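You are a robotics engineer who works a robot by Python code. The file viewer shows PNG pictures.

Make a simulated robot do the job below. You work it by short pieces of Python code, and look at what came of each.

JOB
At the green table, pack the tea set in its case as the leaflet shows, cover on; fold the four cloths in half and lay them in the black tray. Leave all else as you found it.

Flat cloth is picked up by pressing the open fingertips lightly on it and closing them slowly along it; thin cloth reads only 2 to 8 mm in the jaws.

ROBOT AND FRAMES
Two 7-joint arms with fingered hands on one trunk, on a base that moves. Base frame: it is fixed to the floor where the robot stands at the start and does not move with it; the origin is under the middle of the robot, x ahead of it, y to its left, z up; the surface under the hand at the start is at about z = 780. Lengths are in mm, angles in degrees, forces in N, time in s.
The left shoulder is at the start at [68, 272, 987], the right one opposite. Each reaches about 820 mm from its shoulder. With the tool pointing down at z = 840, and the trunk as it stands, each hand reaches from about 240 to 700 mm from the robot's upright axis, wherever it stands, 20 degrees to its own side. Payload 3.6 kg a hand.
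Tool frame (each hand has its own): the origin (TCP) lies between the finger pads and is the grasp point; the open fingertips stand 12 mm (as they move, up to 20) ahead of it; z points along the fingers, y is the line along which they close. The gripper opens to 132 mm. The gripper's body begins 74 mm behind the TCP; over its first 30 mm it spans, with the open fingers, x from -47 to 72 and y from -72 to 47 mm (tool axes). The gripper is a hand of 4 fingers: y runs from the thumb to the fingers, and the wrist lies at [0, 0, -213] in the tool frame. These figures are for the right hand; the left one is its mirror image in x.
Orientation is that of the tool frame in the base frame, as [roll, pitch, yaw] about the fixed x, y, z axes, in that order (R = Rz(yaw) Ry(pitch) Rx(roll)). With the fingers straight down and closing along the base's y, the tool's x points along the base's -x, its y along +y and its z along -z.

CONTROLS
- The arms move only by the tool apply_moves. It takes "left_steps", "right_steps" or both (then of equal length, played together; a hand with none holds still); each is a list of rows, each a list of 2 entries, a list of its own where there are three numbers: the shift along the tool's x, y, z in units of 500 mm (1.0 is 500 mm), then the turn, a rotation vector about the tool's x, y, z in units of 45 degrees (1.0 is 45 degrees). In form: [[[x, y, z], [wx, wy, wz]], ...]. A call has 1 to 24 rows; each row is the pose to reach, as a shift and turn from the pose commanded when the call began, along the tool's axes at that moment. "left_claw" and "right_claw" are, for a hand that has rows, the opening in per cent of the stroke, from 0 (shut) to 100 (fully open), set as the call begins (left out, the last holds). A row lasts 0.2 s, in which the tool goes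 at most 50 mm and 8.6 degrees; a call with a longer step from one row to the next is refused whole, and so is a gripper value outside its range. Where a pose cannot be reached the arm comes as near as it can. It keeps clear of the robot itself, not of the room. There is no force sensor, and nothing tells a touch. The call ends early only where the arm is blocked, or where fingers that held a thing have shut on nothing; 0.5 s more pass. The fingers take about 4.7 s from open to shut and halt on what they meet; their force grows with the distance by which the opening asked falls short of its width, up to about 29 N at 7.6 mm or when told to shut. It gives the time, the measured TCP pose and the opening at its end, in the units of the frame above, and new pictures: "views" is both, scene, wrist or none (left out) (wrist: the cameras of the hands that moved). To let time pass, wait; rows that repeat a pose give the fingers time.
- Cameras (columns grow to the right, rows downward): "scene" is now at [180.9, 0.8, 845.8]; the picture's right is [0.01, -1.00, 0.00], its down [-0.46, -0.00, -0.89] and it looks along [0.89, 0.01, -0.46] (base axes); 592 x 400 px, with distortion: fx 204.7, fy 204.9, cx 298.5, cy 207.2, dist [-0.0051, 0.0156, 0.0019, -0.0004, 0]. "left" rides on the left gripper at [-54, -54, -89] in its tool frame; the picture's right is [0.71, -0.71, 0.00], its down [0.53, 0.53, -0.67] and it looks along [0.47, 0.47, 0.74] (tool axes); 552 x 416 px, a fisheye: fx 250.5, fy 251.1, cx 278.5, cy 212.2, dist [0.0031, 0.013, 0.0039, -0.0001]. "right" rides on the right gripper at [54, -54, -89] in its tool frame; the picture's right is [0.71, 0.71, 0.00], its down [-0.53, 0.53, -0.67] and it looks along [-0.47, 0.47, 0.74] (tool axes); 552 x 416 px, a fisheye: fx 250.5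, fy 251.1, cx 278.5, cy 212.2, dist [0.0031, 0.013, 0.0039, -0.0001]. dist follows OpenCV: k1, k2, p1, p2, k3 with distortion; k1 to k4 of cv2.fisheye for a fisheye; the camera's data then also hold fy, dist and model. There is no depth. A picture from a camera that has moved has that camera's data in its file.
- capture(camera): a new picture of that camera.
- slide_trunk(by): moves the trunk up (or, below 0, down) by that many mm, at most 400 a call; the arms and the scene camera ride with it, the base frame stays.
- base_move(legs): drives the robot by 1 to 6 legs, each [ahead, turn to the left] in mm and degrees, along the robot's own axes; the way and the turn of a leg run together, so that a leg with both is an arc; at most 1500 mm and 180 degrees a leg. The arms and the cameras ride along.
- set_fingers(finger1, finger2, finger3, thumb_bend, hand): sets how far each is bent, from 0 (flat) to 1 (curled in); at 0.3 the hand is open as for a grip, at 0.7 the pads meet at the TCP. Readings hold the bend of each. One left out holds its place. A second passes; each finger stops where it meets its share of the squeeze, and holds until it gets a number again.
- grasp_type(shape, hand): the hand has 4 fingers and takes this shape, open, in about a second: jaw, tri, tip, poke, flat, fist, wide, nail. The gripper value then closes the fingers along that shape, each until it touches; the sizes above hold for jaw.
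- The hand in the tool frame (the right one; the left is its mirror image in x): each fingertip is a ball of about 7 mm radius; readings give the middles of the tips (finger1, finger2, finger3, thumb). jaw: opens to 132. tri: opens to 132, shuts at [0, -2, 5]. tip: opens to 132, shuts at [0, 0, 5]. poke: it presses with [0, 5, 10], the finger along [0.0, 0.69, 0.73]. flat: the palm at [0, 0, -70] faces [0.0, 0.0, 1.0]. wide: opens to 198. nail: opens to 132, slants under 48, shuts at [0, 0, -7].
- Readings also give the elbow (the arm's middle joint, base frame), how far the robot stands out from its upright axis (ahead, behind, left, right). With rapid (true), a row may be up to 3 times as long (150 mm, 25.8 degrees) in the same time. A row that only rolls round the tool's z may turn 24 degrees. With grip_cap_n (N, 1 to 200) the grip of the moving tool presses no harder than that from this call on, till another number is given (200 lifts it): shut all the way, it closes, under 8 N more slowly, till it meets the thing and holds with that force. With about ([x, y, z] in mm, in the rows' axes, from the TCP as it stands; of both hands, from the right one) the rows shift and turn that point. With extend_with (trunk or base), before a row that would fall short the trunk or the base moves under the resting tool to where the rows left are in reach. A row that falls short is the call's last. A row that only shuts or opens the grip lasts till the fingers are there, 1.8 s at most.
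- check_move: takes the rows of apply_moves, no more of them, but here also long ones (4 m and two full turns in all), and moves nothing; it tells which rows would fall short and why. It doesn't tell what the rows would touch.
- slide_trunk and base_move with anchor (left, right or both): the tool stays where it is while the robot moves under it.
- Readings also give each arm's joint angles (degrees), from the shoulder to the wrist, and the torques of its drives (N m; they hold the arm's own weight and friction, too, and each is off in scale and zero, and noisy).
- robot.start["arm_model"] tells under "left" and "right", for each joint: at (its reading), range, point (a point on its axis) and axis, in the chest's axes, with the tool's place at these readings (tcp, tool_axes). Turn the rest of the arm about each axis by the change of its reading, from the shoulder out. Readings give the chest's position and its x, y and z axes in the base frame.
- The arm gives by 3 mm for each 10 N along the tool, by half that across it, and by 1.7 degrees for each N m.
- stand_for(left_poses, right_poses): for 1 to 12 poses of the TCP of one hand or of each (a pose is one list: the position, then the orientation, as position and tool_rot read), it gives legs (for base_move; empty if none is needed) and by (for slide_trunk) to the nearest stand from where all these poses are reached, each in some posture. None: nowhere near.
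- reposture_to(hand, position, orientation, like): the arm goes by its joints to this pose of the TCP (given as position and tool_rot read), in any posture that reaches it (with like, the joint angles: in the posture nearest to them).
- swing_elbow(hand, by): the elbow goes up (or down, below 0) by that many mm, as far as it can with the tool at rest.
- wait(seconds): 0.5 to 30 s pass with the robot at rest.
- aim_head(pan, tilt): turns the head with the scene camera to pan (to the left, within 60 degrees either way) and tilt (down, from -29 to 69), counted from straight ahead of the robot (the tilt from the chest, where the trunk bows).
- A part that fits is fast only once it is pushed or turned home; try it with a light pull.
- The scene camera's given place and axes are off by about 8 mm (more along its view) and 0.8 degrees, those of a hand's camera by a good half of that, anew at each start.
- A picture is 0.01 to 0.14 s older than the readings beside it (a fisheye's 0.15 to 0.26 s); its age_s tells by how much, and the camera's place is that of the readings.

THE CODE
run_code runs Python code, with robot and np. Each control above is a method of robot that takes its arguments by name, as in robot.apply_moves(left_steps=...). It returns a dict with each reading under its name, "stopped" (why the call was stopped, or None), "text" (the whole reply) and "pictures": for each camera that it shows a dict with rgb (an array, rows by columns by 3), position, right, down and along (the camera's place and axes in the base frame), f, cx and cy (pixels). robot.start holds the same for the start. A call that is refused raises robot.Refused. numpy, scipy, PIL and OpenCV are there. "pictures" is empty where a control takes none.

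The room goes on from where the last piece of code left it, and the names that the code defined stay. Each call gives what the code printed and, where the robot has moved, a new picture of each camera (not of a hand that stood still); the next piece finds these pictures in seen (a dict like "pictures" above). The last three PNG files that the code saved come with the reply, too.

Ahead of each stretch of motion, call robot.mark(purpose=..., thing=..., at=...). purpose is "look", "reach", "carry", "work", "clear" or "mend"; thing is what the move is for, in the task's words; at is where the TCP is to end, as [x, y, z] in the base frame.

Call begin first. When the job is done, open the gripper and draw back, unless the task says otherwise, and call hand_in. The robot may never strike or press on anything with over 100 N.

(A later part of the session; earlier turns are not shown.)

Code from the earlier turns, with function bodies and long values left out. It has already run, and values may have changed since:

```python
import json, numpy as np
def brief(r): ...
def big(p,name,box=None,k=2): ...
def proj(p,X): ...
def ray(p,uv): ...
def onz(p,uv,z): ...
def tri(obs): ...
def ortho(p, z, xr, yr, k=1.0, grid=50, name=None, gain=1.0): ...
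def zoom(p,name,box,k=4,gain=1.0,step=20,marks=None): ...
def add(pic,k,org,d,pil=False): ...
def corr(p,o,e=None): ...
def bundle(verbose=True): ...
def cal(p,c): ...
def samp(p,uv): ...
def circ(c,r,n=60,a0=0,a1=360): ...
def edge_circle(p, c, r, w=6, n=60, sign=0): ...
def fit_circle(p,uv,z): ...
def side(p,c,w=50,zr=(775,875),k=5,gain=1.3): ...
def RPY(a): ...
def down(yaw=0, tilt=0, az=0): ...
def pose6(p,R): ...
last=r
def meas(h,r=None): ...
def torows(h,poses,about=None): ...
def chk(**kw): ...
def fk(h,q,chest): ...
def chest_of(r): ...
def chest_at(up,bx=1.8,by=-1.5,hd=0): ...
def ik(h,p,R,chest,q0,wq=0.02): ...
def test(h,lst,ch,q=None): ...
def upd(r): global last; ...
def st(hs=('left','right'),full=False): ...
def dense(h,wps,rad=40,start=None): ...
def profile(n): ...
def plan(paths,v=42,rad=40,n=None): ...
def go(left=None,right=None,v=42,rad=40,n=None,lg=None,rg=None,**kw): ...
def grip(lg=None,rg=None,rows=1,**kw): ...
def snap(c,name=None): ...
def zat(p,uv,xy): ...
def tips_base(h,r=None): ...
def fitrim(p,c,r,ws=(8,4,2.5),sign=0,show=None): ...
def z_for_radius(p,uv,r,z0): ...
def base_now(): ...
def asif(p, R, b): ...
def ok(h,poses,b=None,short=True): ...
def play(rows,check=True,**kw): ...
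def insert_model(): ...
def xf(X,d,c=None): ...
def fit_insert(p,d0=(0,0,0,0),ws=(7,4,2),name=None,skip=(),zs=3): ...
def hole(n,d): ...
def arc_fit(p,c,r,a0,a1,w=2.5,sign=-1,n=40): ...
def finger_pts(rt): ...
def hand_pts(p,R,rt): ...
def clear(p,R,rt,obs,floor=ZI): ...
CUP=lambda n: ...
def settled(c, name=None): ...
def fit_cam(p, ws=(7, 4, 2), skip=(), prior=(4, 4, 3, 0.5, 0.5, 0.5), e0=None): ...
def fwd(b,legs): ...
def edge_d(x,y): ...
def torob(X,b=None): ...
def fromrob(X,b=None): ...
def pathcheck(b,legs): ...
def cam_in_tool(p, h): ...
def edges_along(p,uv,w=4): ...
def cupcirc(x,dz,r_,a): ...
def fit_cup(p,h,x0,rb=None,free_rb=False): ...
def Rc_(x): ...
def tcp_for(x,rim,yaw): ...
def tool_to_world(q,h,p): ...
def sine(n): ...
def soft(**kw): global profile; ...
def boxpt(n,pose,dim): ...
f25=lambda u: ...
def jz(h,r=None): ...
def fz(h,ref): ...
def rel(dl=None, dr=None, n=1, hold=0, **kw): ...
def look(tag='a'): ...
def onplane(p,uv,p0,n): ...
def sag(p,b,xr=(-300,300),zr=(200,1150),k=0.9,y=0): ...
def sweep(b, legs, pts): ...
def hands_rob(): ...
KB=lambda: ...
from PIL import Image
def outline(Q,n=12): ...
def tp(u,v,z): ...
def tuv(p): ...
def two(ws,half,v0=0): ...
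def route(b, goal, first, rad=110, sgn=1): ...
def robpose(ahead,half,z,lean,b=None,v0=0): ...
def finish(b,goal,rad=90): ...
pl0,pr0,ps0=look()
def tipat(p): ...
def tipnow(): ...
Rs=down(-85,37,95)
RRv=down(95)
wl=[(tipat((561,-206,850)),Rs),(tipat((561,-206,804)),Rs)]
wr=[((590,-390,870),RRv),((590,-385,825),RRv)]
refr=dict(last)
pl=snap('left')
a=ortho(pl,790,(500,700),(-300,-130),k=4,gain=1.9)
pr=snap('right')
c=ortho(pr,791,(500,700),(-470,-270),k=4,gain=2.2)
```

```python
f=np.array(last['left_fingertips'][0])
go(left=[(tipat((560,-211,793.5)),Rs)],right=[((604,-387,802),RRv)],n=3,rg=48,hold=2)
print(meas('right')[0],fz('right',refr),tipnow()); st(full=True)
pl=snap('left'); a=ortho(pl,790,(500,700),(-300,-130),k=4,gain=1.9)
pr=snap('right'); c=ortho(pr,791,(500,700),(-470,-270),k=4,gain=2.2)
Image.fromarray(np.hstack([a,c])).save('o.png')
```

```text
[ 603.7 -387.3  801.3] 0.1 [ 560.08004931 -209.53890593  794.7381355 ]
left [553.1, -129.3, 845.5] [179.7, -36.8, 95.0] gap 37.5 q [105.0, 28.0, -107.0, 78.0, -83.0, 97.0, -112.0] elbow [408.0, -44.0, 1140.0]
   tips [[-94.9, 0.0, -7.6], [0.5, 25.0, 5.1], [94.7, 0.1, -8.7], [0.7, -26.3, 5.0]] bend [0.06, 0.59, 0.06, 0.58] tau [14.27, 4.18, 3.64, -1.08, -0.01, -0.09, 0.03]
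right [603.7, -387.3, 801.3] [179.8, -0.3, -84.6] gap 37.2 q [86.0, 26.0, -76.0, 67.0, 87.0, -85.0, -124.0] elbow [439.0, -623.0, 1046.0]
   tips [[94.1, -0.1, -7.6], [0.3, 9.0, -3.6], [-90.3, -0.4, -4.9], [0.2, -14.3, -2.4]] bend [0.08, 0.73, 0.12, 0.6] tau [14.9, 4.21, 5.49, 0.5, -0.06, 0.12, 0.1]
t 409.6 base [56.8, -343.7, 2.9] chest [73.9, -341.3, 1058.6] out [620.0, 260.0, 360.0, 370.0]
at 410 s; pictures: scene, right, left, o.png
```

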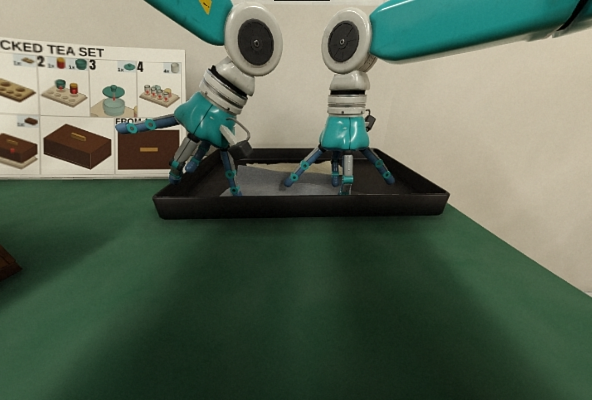

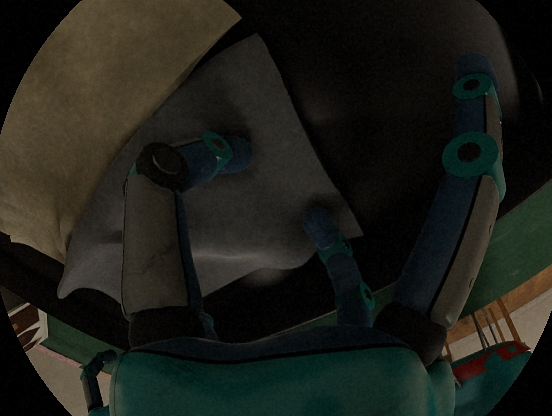

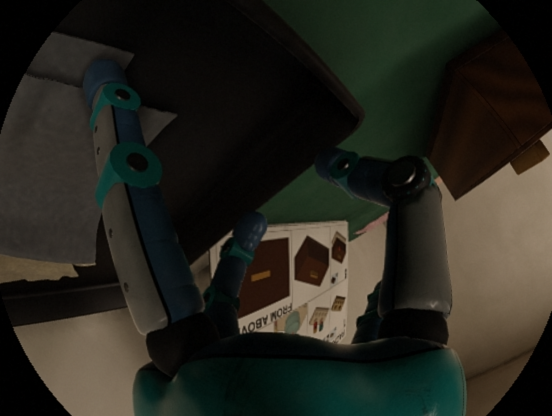

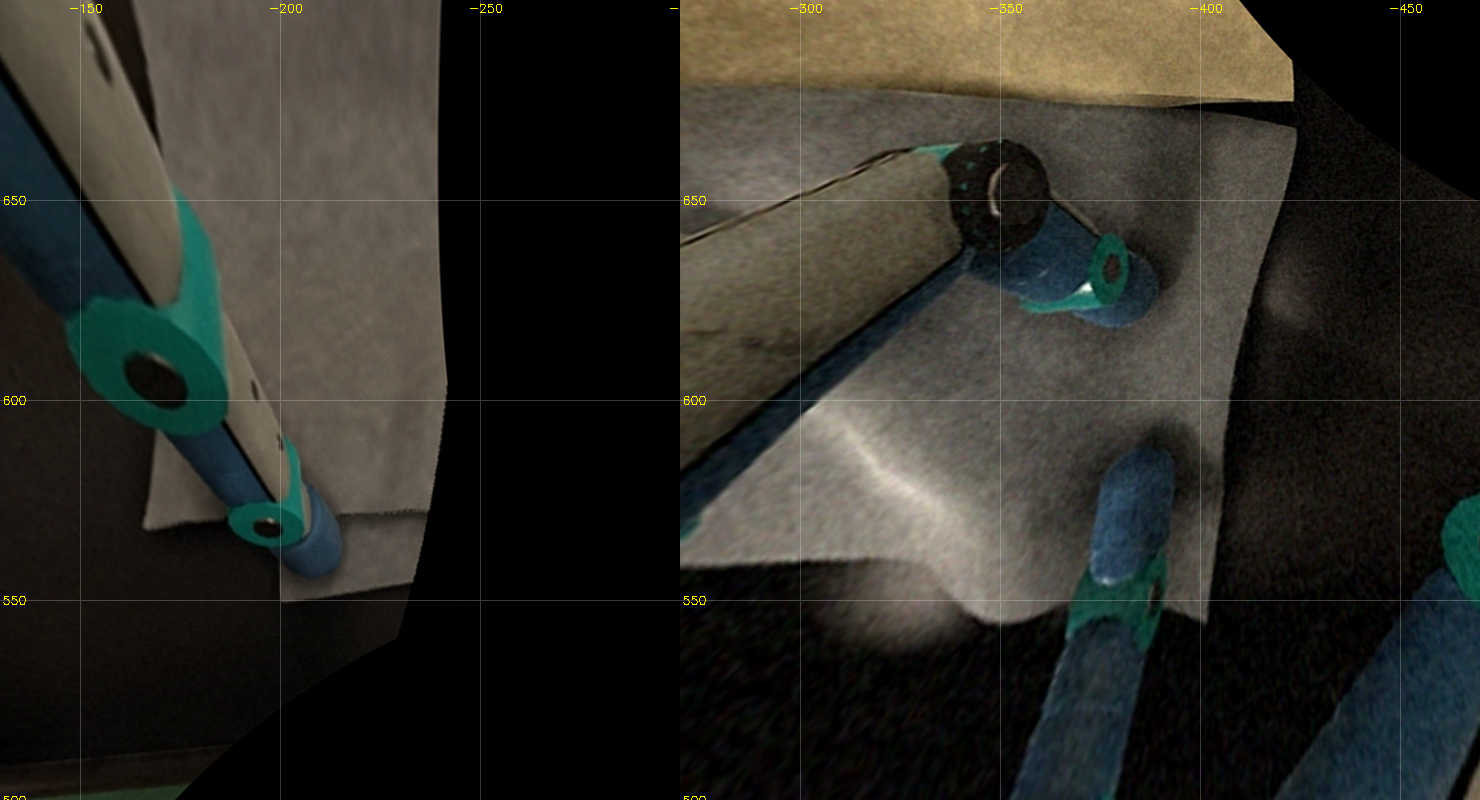

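```python
rel(dl=(0,42,0),n=5,hold=1); print(tipnow(),last['left_fingertips'][0],last['stopped'])
pl=snap('left'); a=ortho(pl,790,(500,700),(-300,-130),k=4,gain=1.9)
pr=snap('right'); c=ortho(pr,791,(500,700),(-470,-170),k=4,gain=2.2)
Image.fromarray(np.hstack([a,c])).save('o.png')
```

```text
[ 559.44982162 -169.5212082   793.5710132 ] [-96.8, -0.2, -9.3] None
at 413 s; pictures: scene, left, o.png
```

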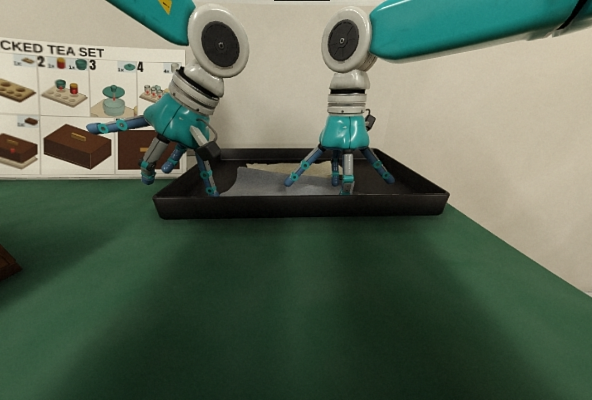

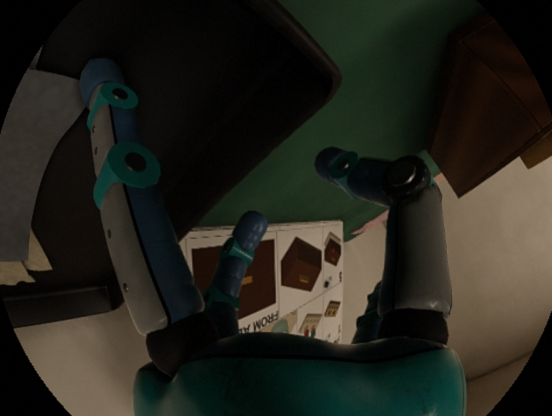

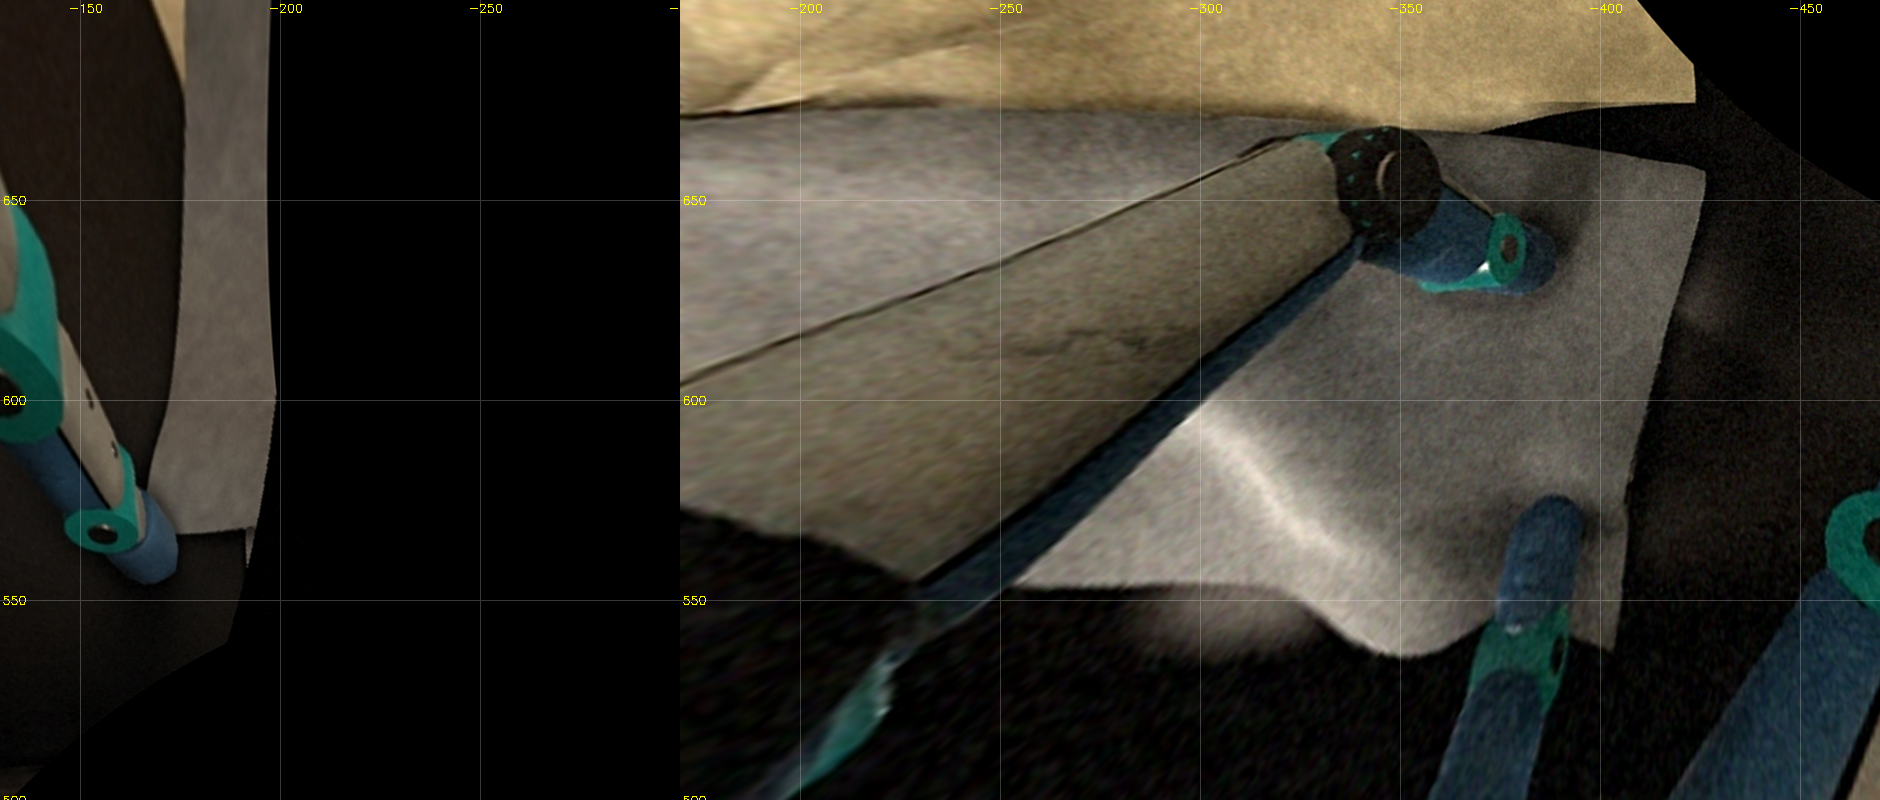

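```python
zoom(pr0,'r0.png',(100,60,460,340),4,2.0)
zoom(pl0,'l0.png',(100,0,480,280),4,1.8)
zoom(ps0,'s0.png',(200,140,400,210),8,1.5,10)
```

```text
at 413 s; pictures: r0.png, l0.png, s0.png
```

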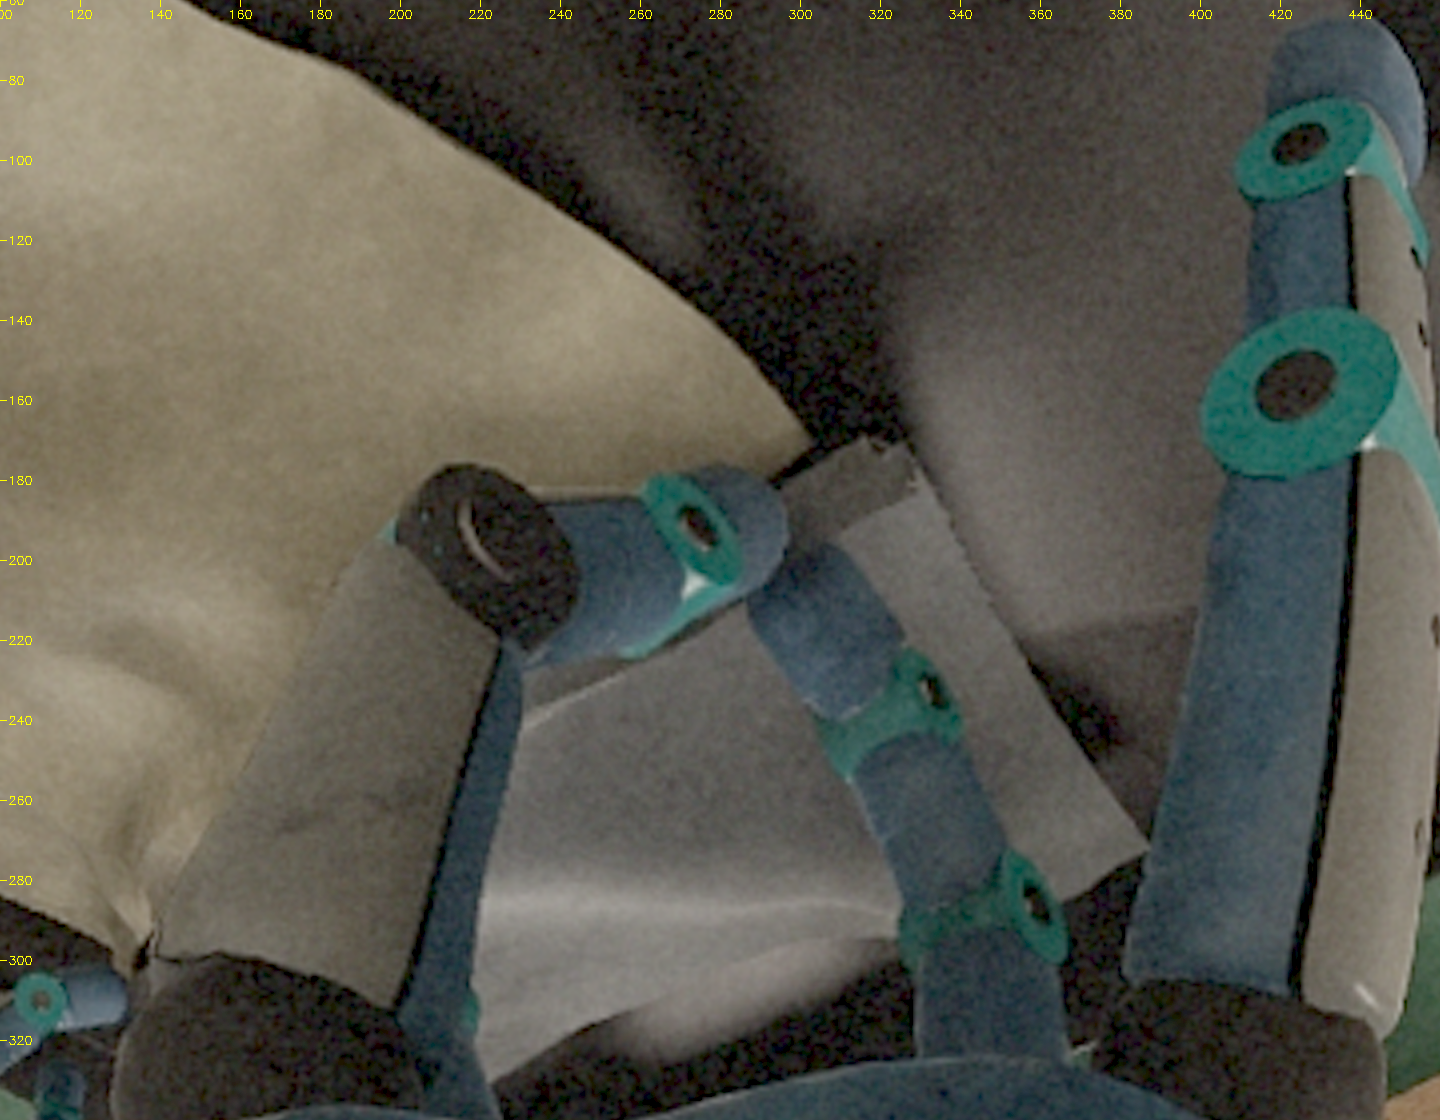

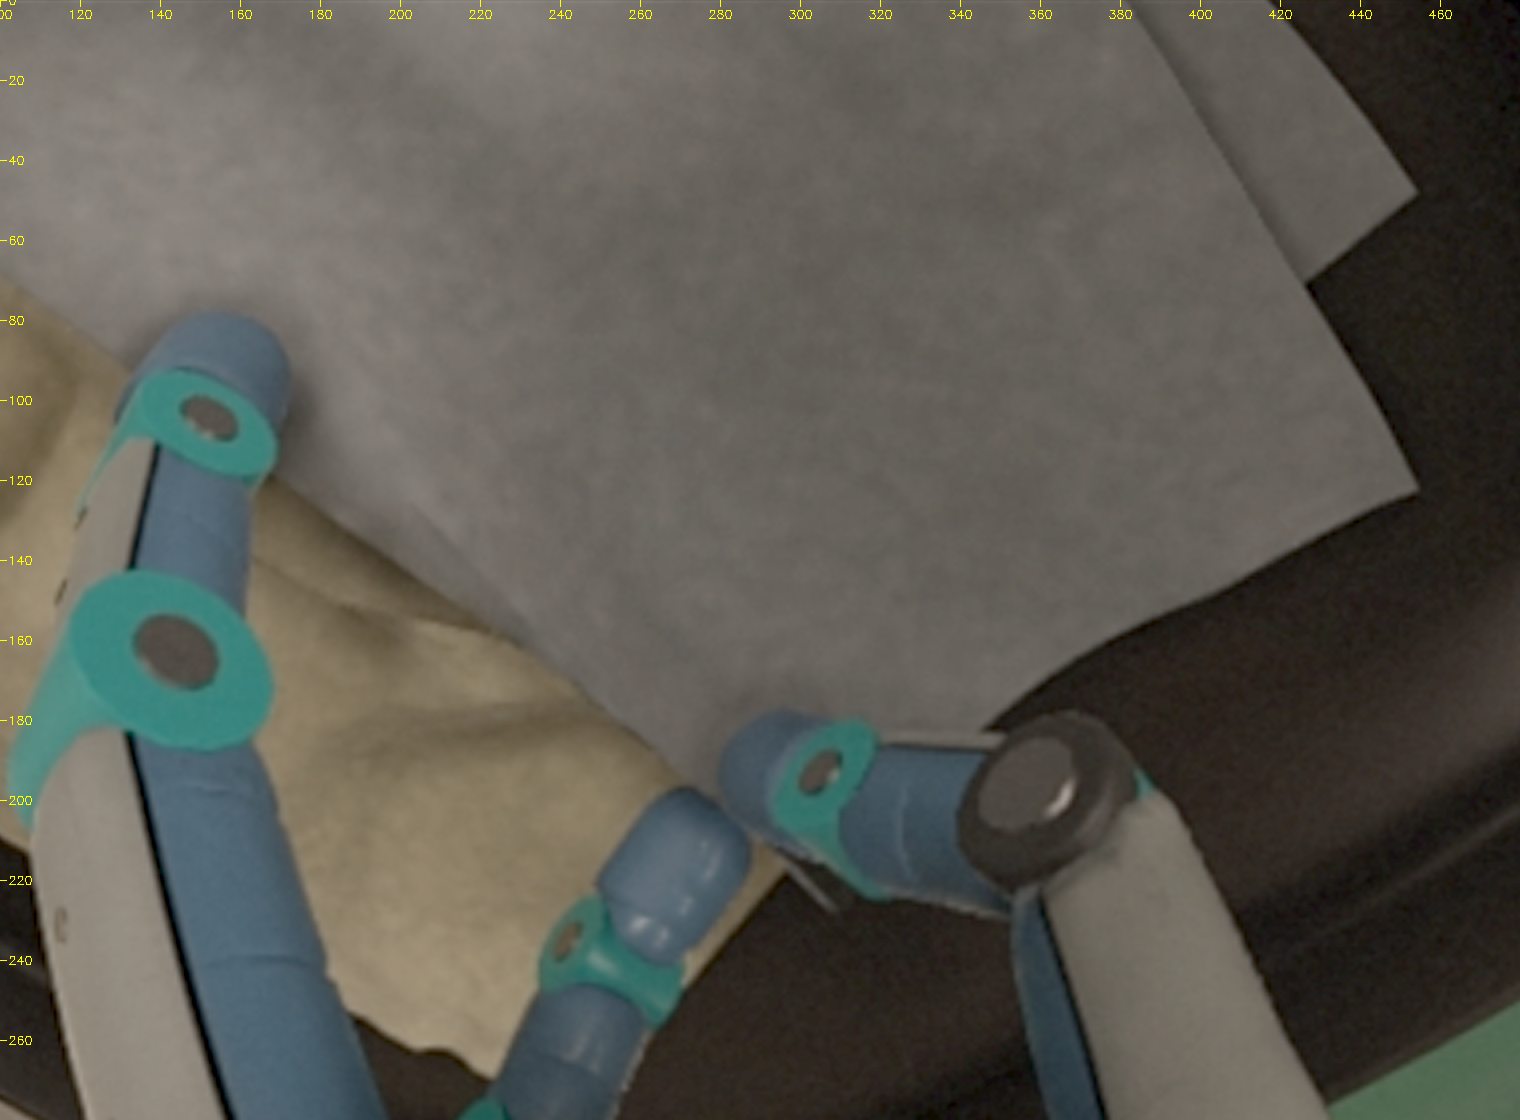

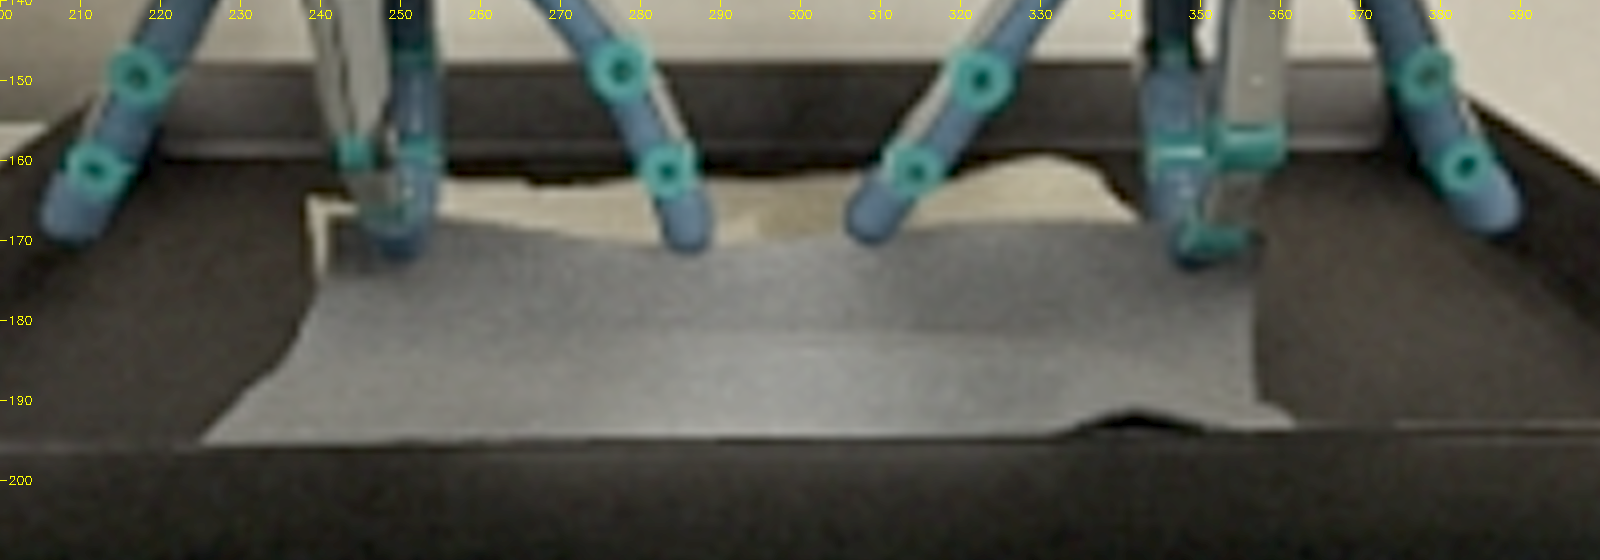

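```python
robot.mark(purpose='look',thing='grey cloth',at=[604,-387,825])
go(left=[(tipat((560,-170,850)),Rs),((462,-235,885),down(-85,0,5))],v=30,rad=20,hold=1)
pl1=snap('left')
rel(dr=(0,0,0.5),n=1,hold=7,right_claw=0,grip_cap_n=7); print(last['stopped']); st(['right'],True)
pr1=snap('right')
rel(dr=(0,0,24),n=4,hold=2); print(last['stopped'])
pl,pr,ps=look()
zoom(pr,'r.png',(170,40,440,300),5,2.0)
Image.fromarray(np.hstack([ortho(g,795,(500,700),(-460,-140),k=3,gain=2.0) for g in (pl1,pl)])).save('o.png')
zoom(ps,'s.png',(200,140,400,210),8,1.5,10)
```

```text
None
right [603.5, -386.7, 805.0] [179.9, -0.2, -84.6] gap 0.8 q [87.0, 26.0, -76.0, 67.0, 87.0, -85.0, -124.0] elbow [439.0, -623.0, 1047.0]
   tips [[77.3, -0.4, 2.9], [-0.1, 11.0, 5.4], [-75.6, 0.0, 3.9], [0.4, -3.6, 6.2]] bend [0.26, 0.68, 0.27, 0.7] tau [12.99, 4.32, 4.37, -0.08, -0.22, 0.17, 0.05]
t 420.1 base [56.8, -343.7, 2.9] chest [73.6, -341.3, 1057.8] out [620.0, 260.0, 420.0, 370.0]
None
at 421 s; pictures: scene, right, left, r.png, o.png, s.png
```

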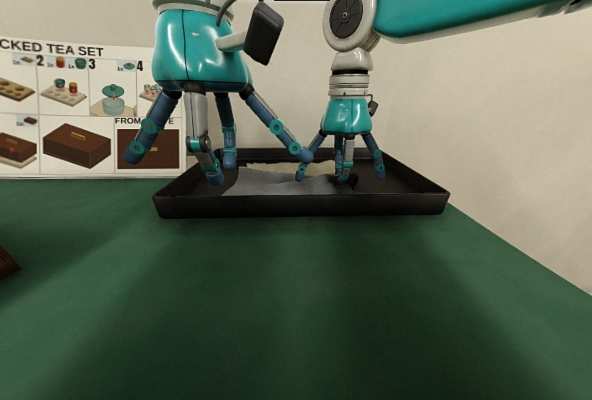

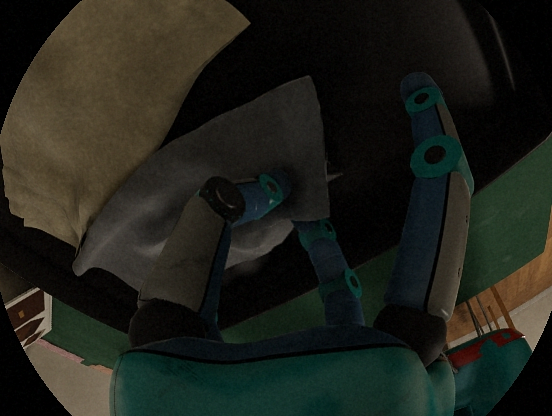

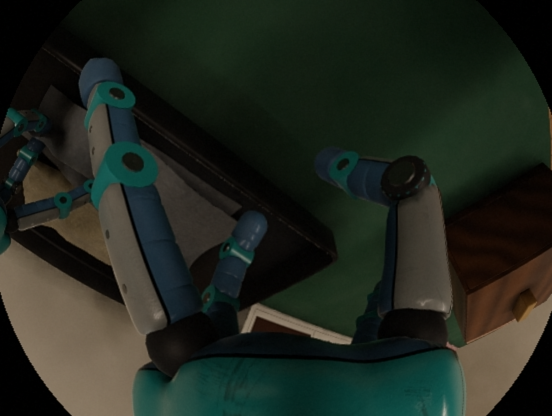

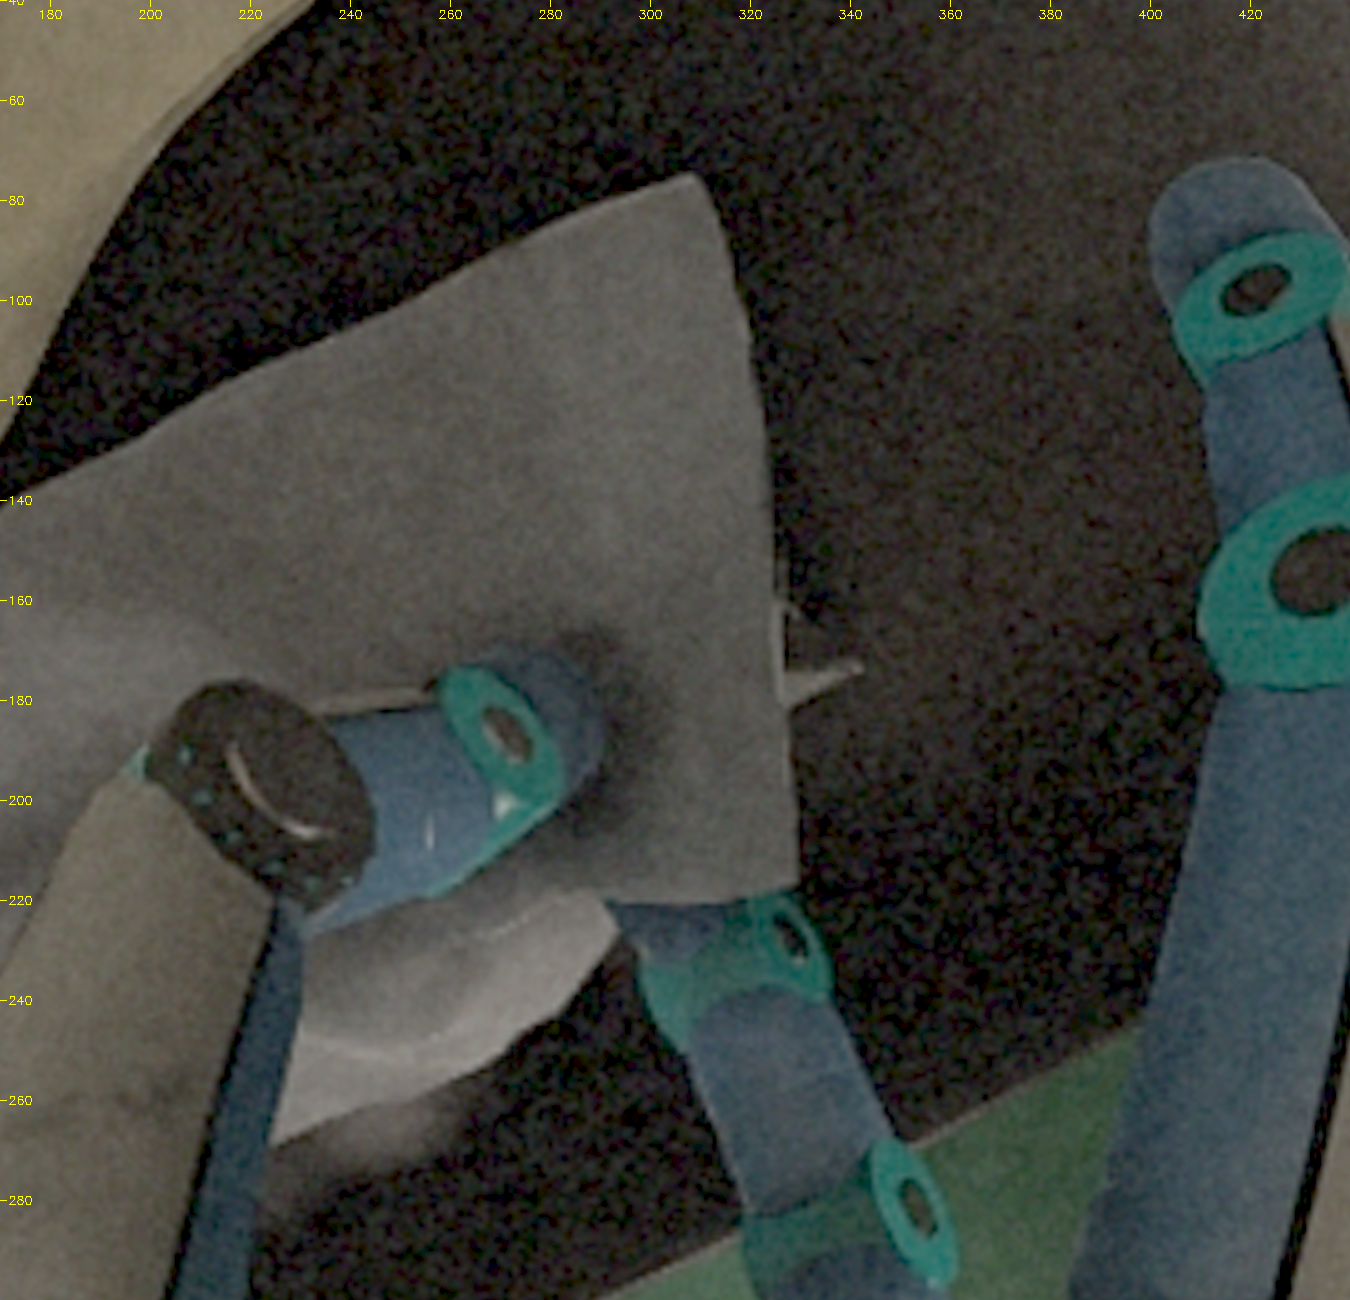

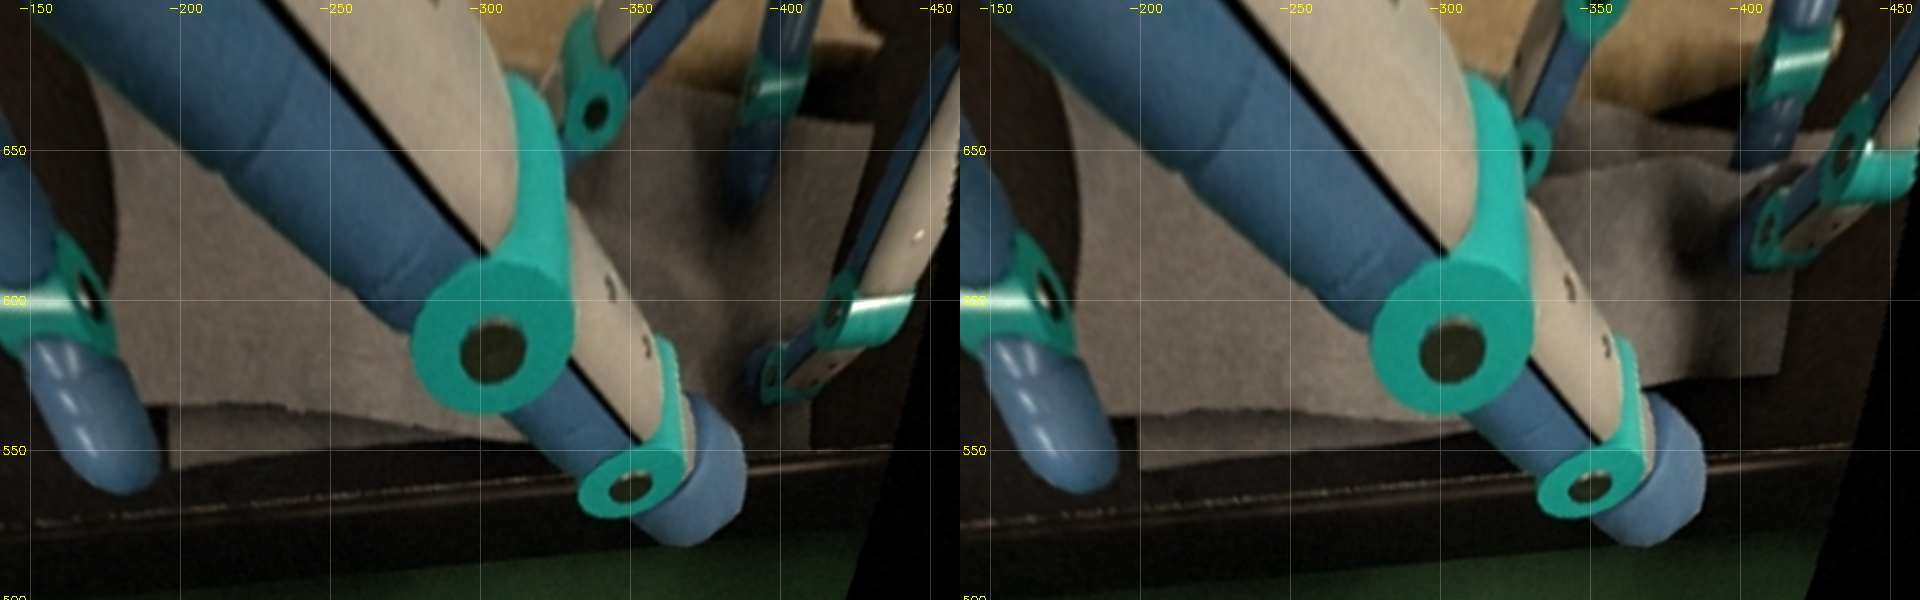

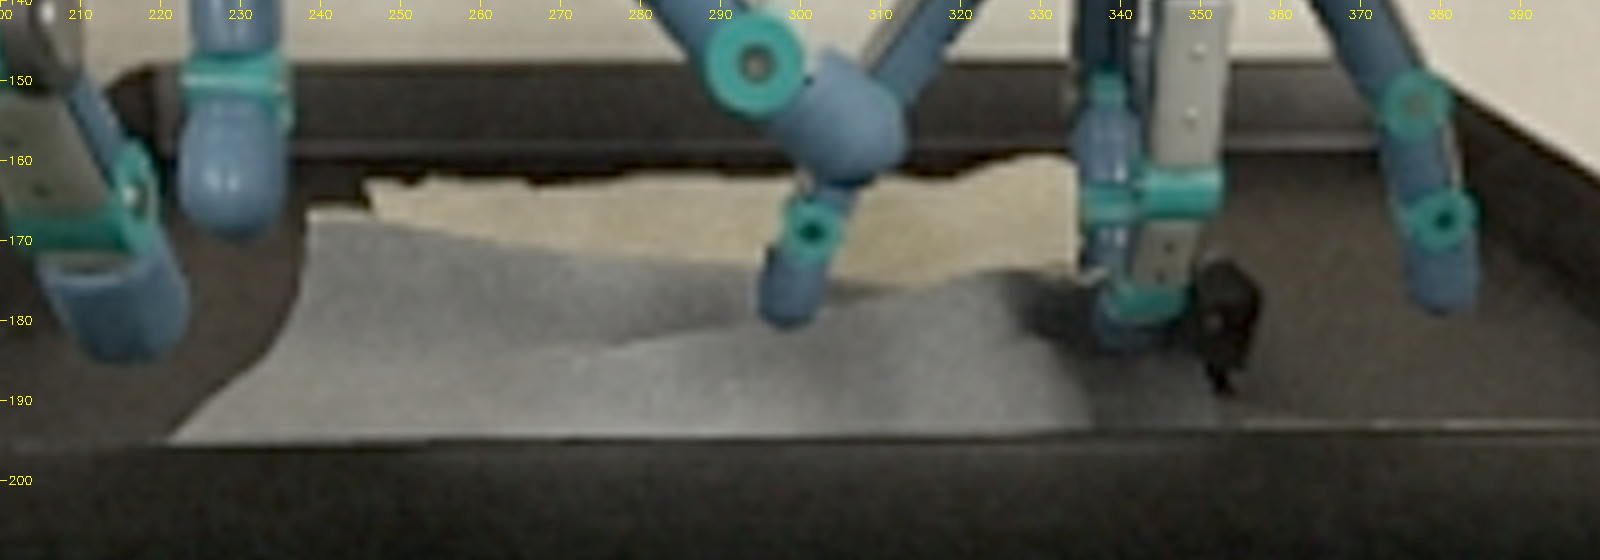

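```python
P_=[snap('right') for i in range(6)]; pm=dict(P_[0]); pm['rgb']=np.mean([p['rgb'] for p in P_],0).astype(np.uint8)
a=zoom(pm,None,(300,130,360,200),12,2.4,10)
L_=[snap('left') for i in range(6)]; lm=dict(L_[0]); lm['rgb']=np.mean([p['rgb'] for p in L_],0).astype(np.uint8)
c=zoom(lm,None,(10,75,90,150),11.2,2.2,10)
Image.fromarray(np.hstack([a,c[:a.shape[0]]])).save('z.png')
for uv in [(343,173),(329,160)]: print(uv,np.round(onz(pr,uv,789)),np.round(onz(pr,uv,797)))
S_=[snap('scene') for i in range(4)]; sm=dict(S_[0]); sm['rgb']=np.mean([p['rgb'] for p in S_],0).astype(np.uint8)
zoom(sm,'s.png',(320,160,375,200),20,2.2,5)
```

```text
(343, 173) [ 575. -410.  789.] [ 580. -411.  797.]
(329, 160) [ 588. -408.  789.] [ 593. -410.  797.]
at 421 s; pictures: z.png, s.png
```

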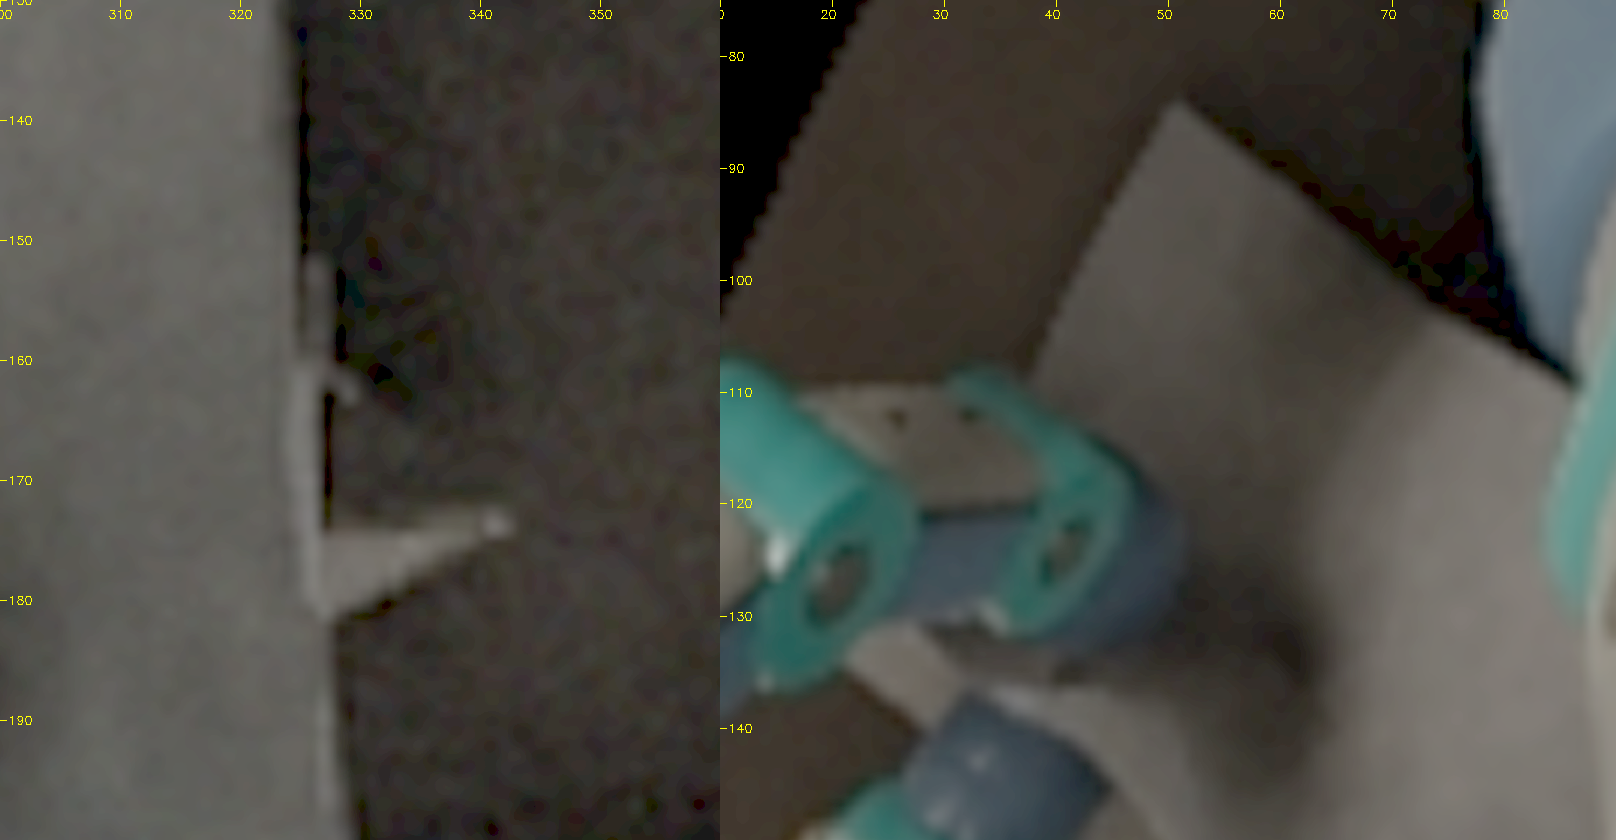

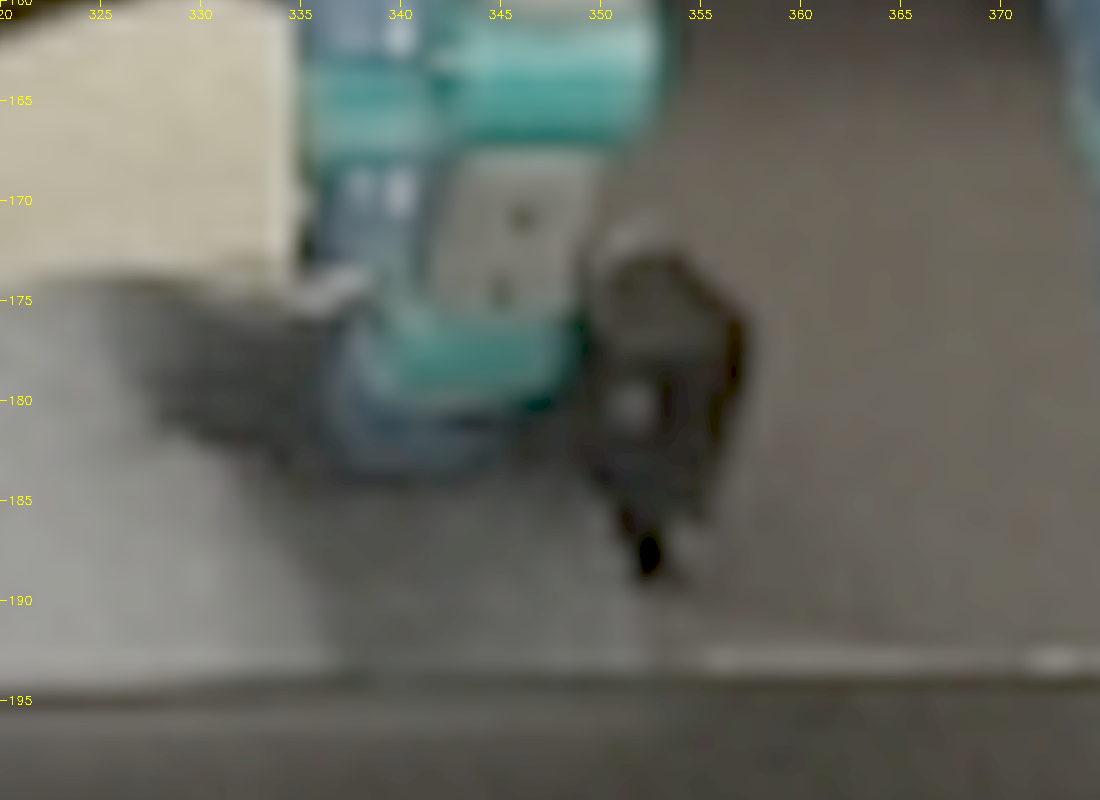

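```python
robot.mark(purpose='clear',thing='grey cloth',at=[520,-430,975])
soft(right=[((611,-387,803),RRv)],v=10)
grip(rg=52,rows=3,grip_cap_n=30)
a_,b_=robpose(450,112,975,8)
go(right=[((610,-390,860),RRv),((600,-415,935),down(95,6,5))],left=[a_],v=26,rad=20,hold=2,rg=38)
pl,pr,ps=look()
a=ortho(pl,795,(510,820),(-470,-130),k=2.6,gain=1.9); c=ortho(pr,795,(510,820),(-470,-130),k=2.6,gain=2.2)
Image.fromarray(np.hstack([a,c])).save('o.png')
zoom(ps,'s.png',(140,110,460,230),5,1.3,20); st()
```

```text
left [500.5, -208.4, 974.1] [172.2, 0.0, 93.1] gap 37.5 q [113.0, 51.0, -87.0, 105.0, -74.0, 80.0, -103.0] elbow [358.0, 55.0, 1215.0]
right [599.7, -416.1, 933.4] [-174.0, -0.4, -85.1] gap 38.4 q [96.0, 37.0, -70.0, 81.0, 91.0, -92.0, -119.0] elbow [434.0, -667.0, 1119.0]
t 427.3 base [56.8, -343.7, 2.9] chest [74.0, -341.4, 1058.4] out [600.0, 260.0, 450.0, 410.0]
at 427 s; pictures: scene, right, left, a.png, o.png, s.png
```

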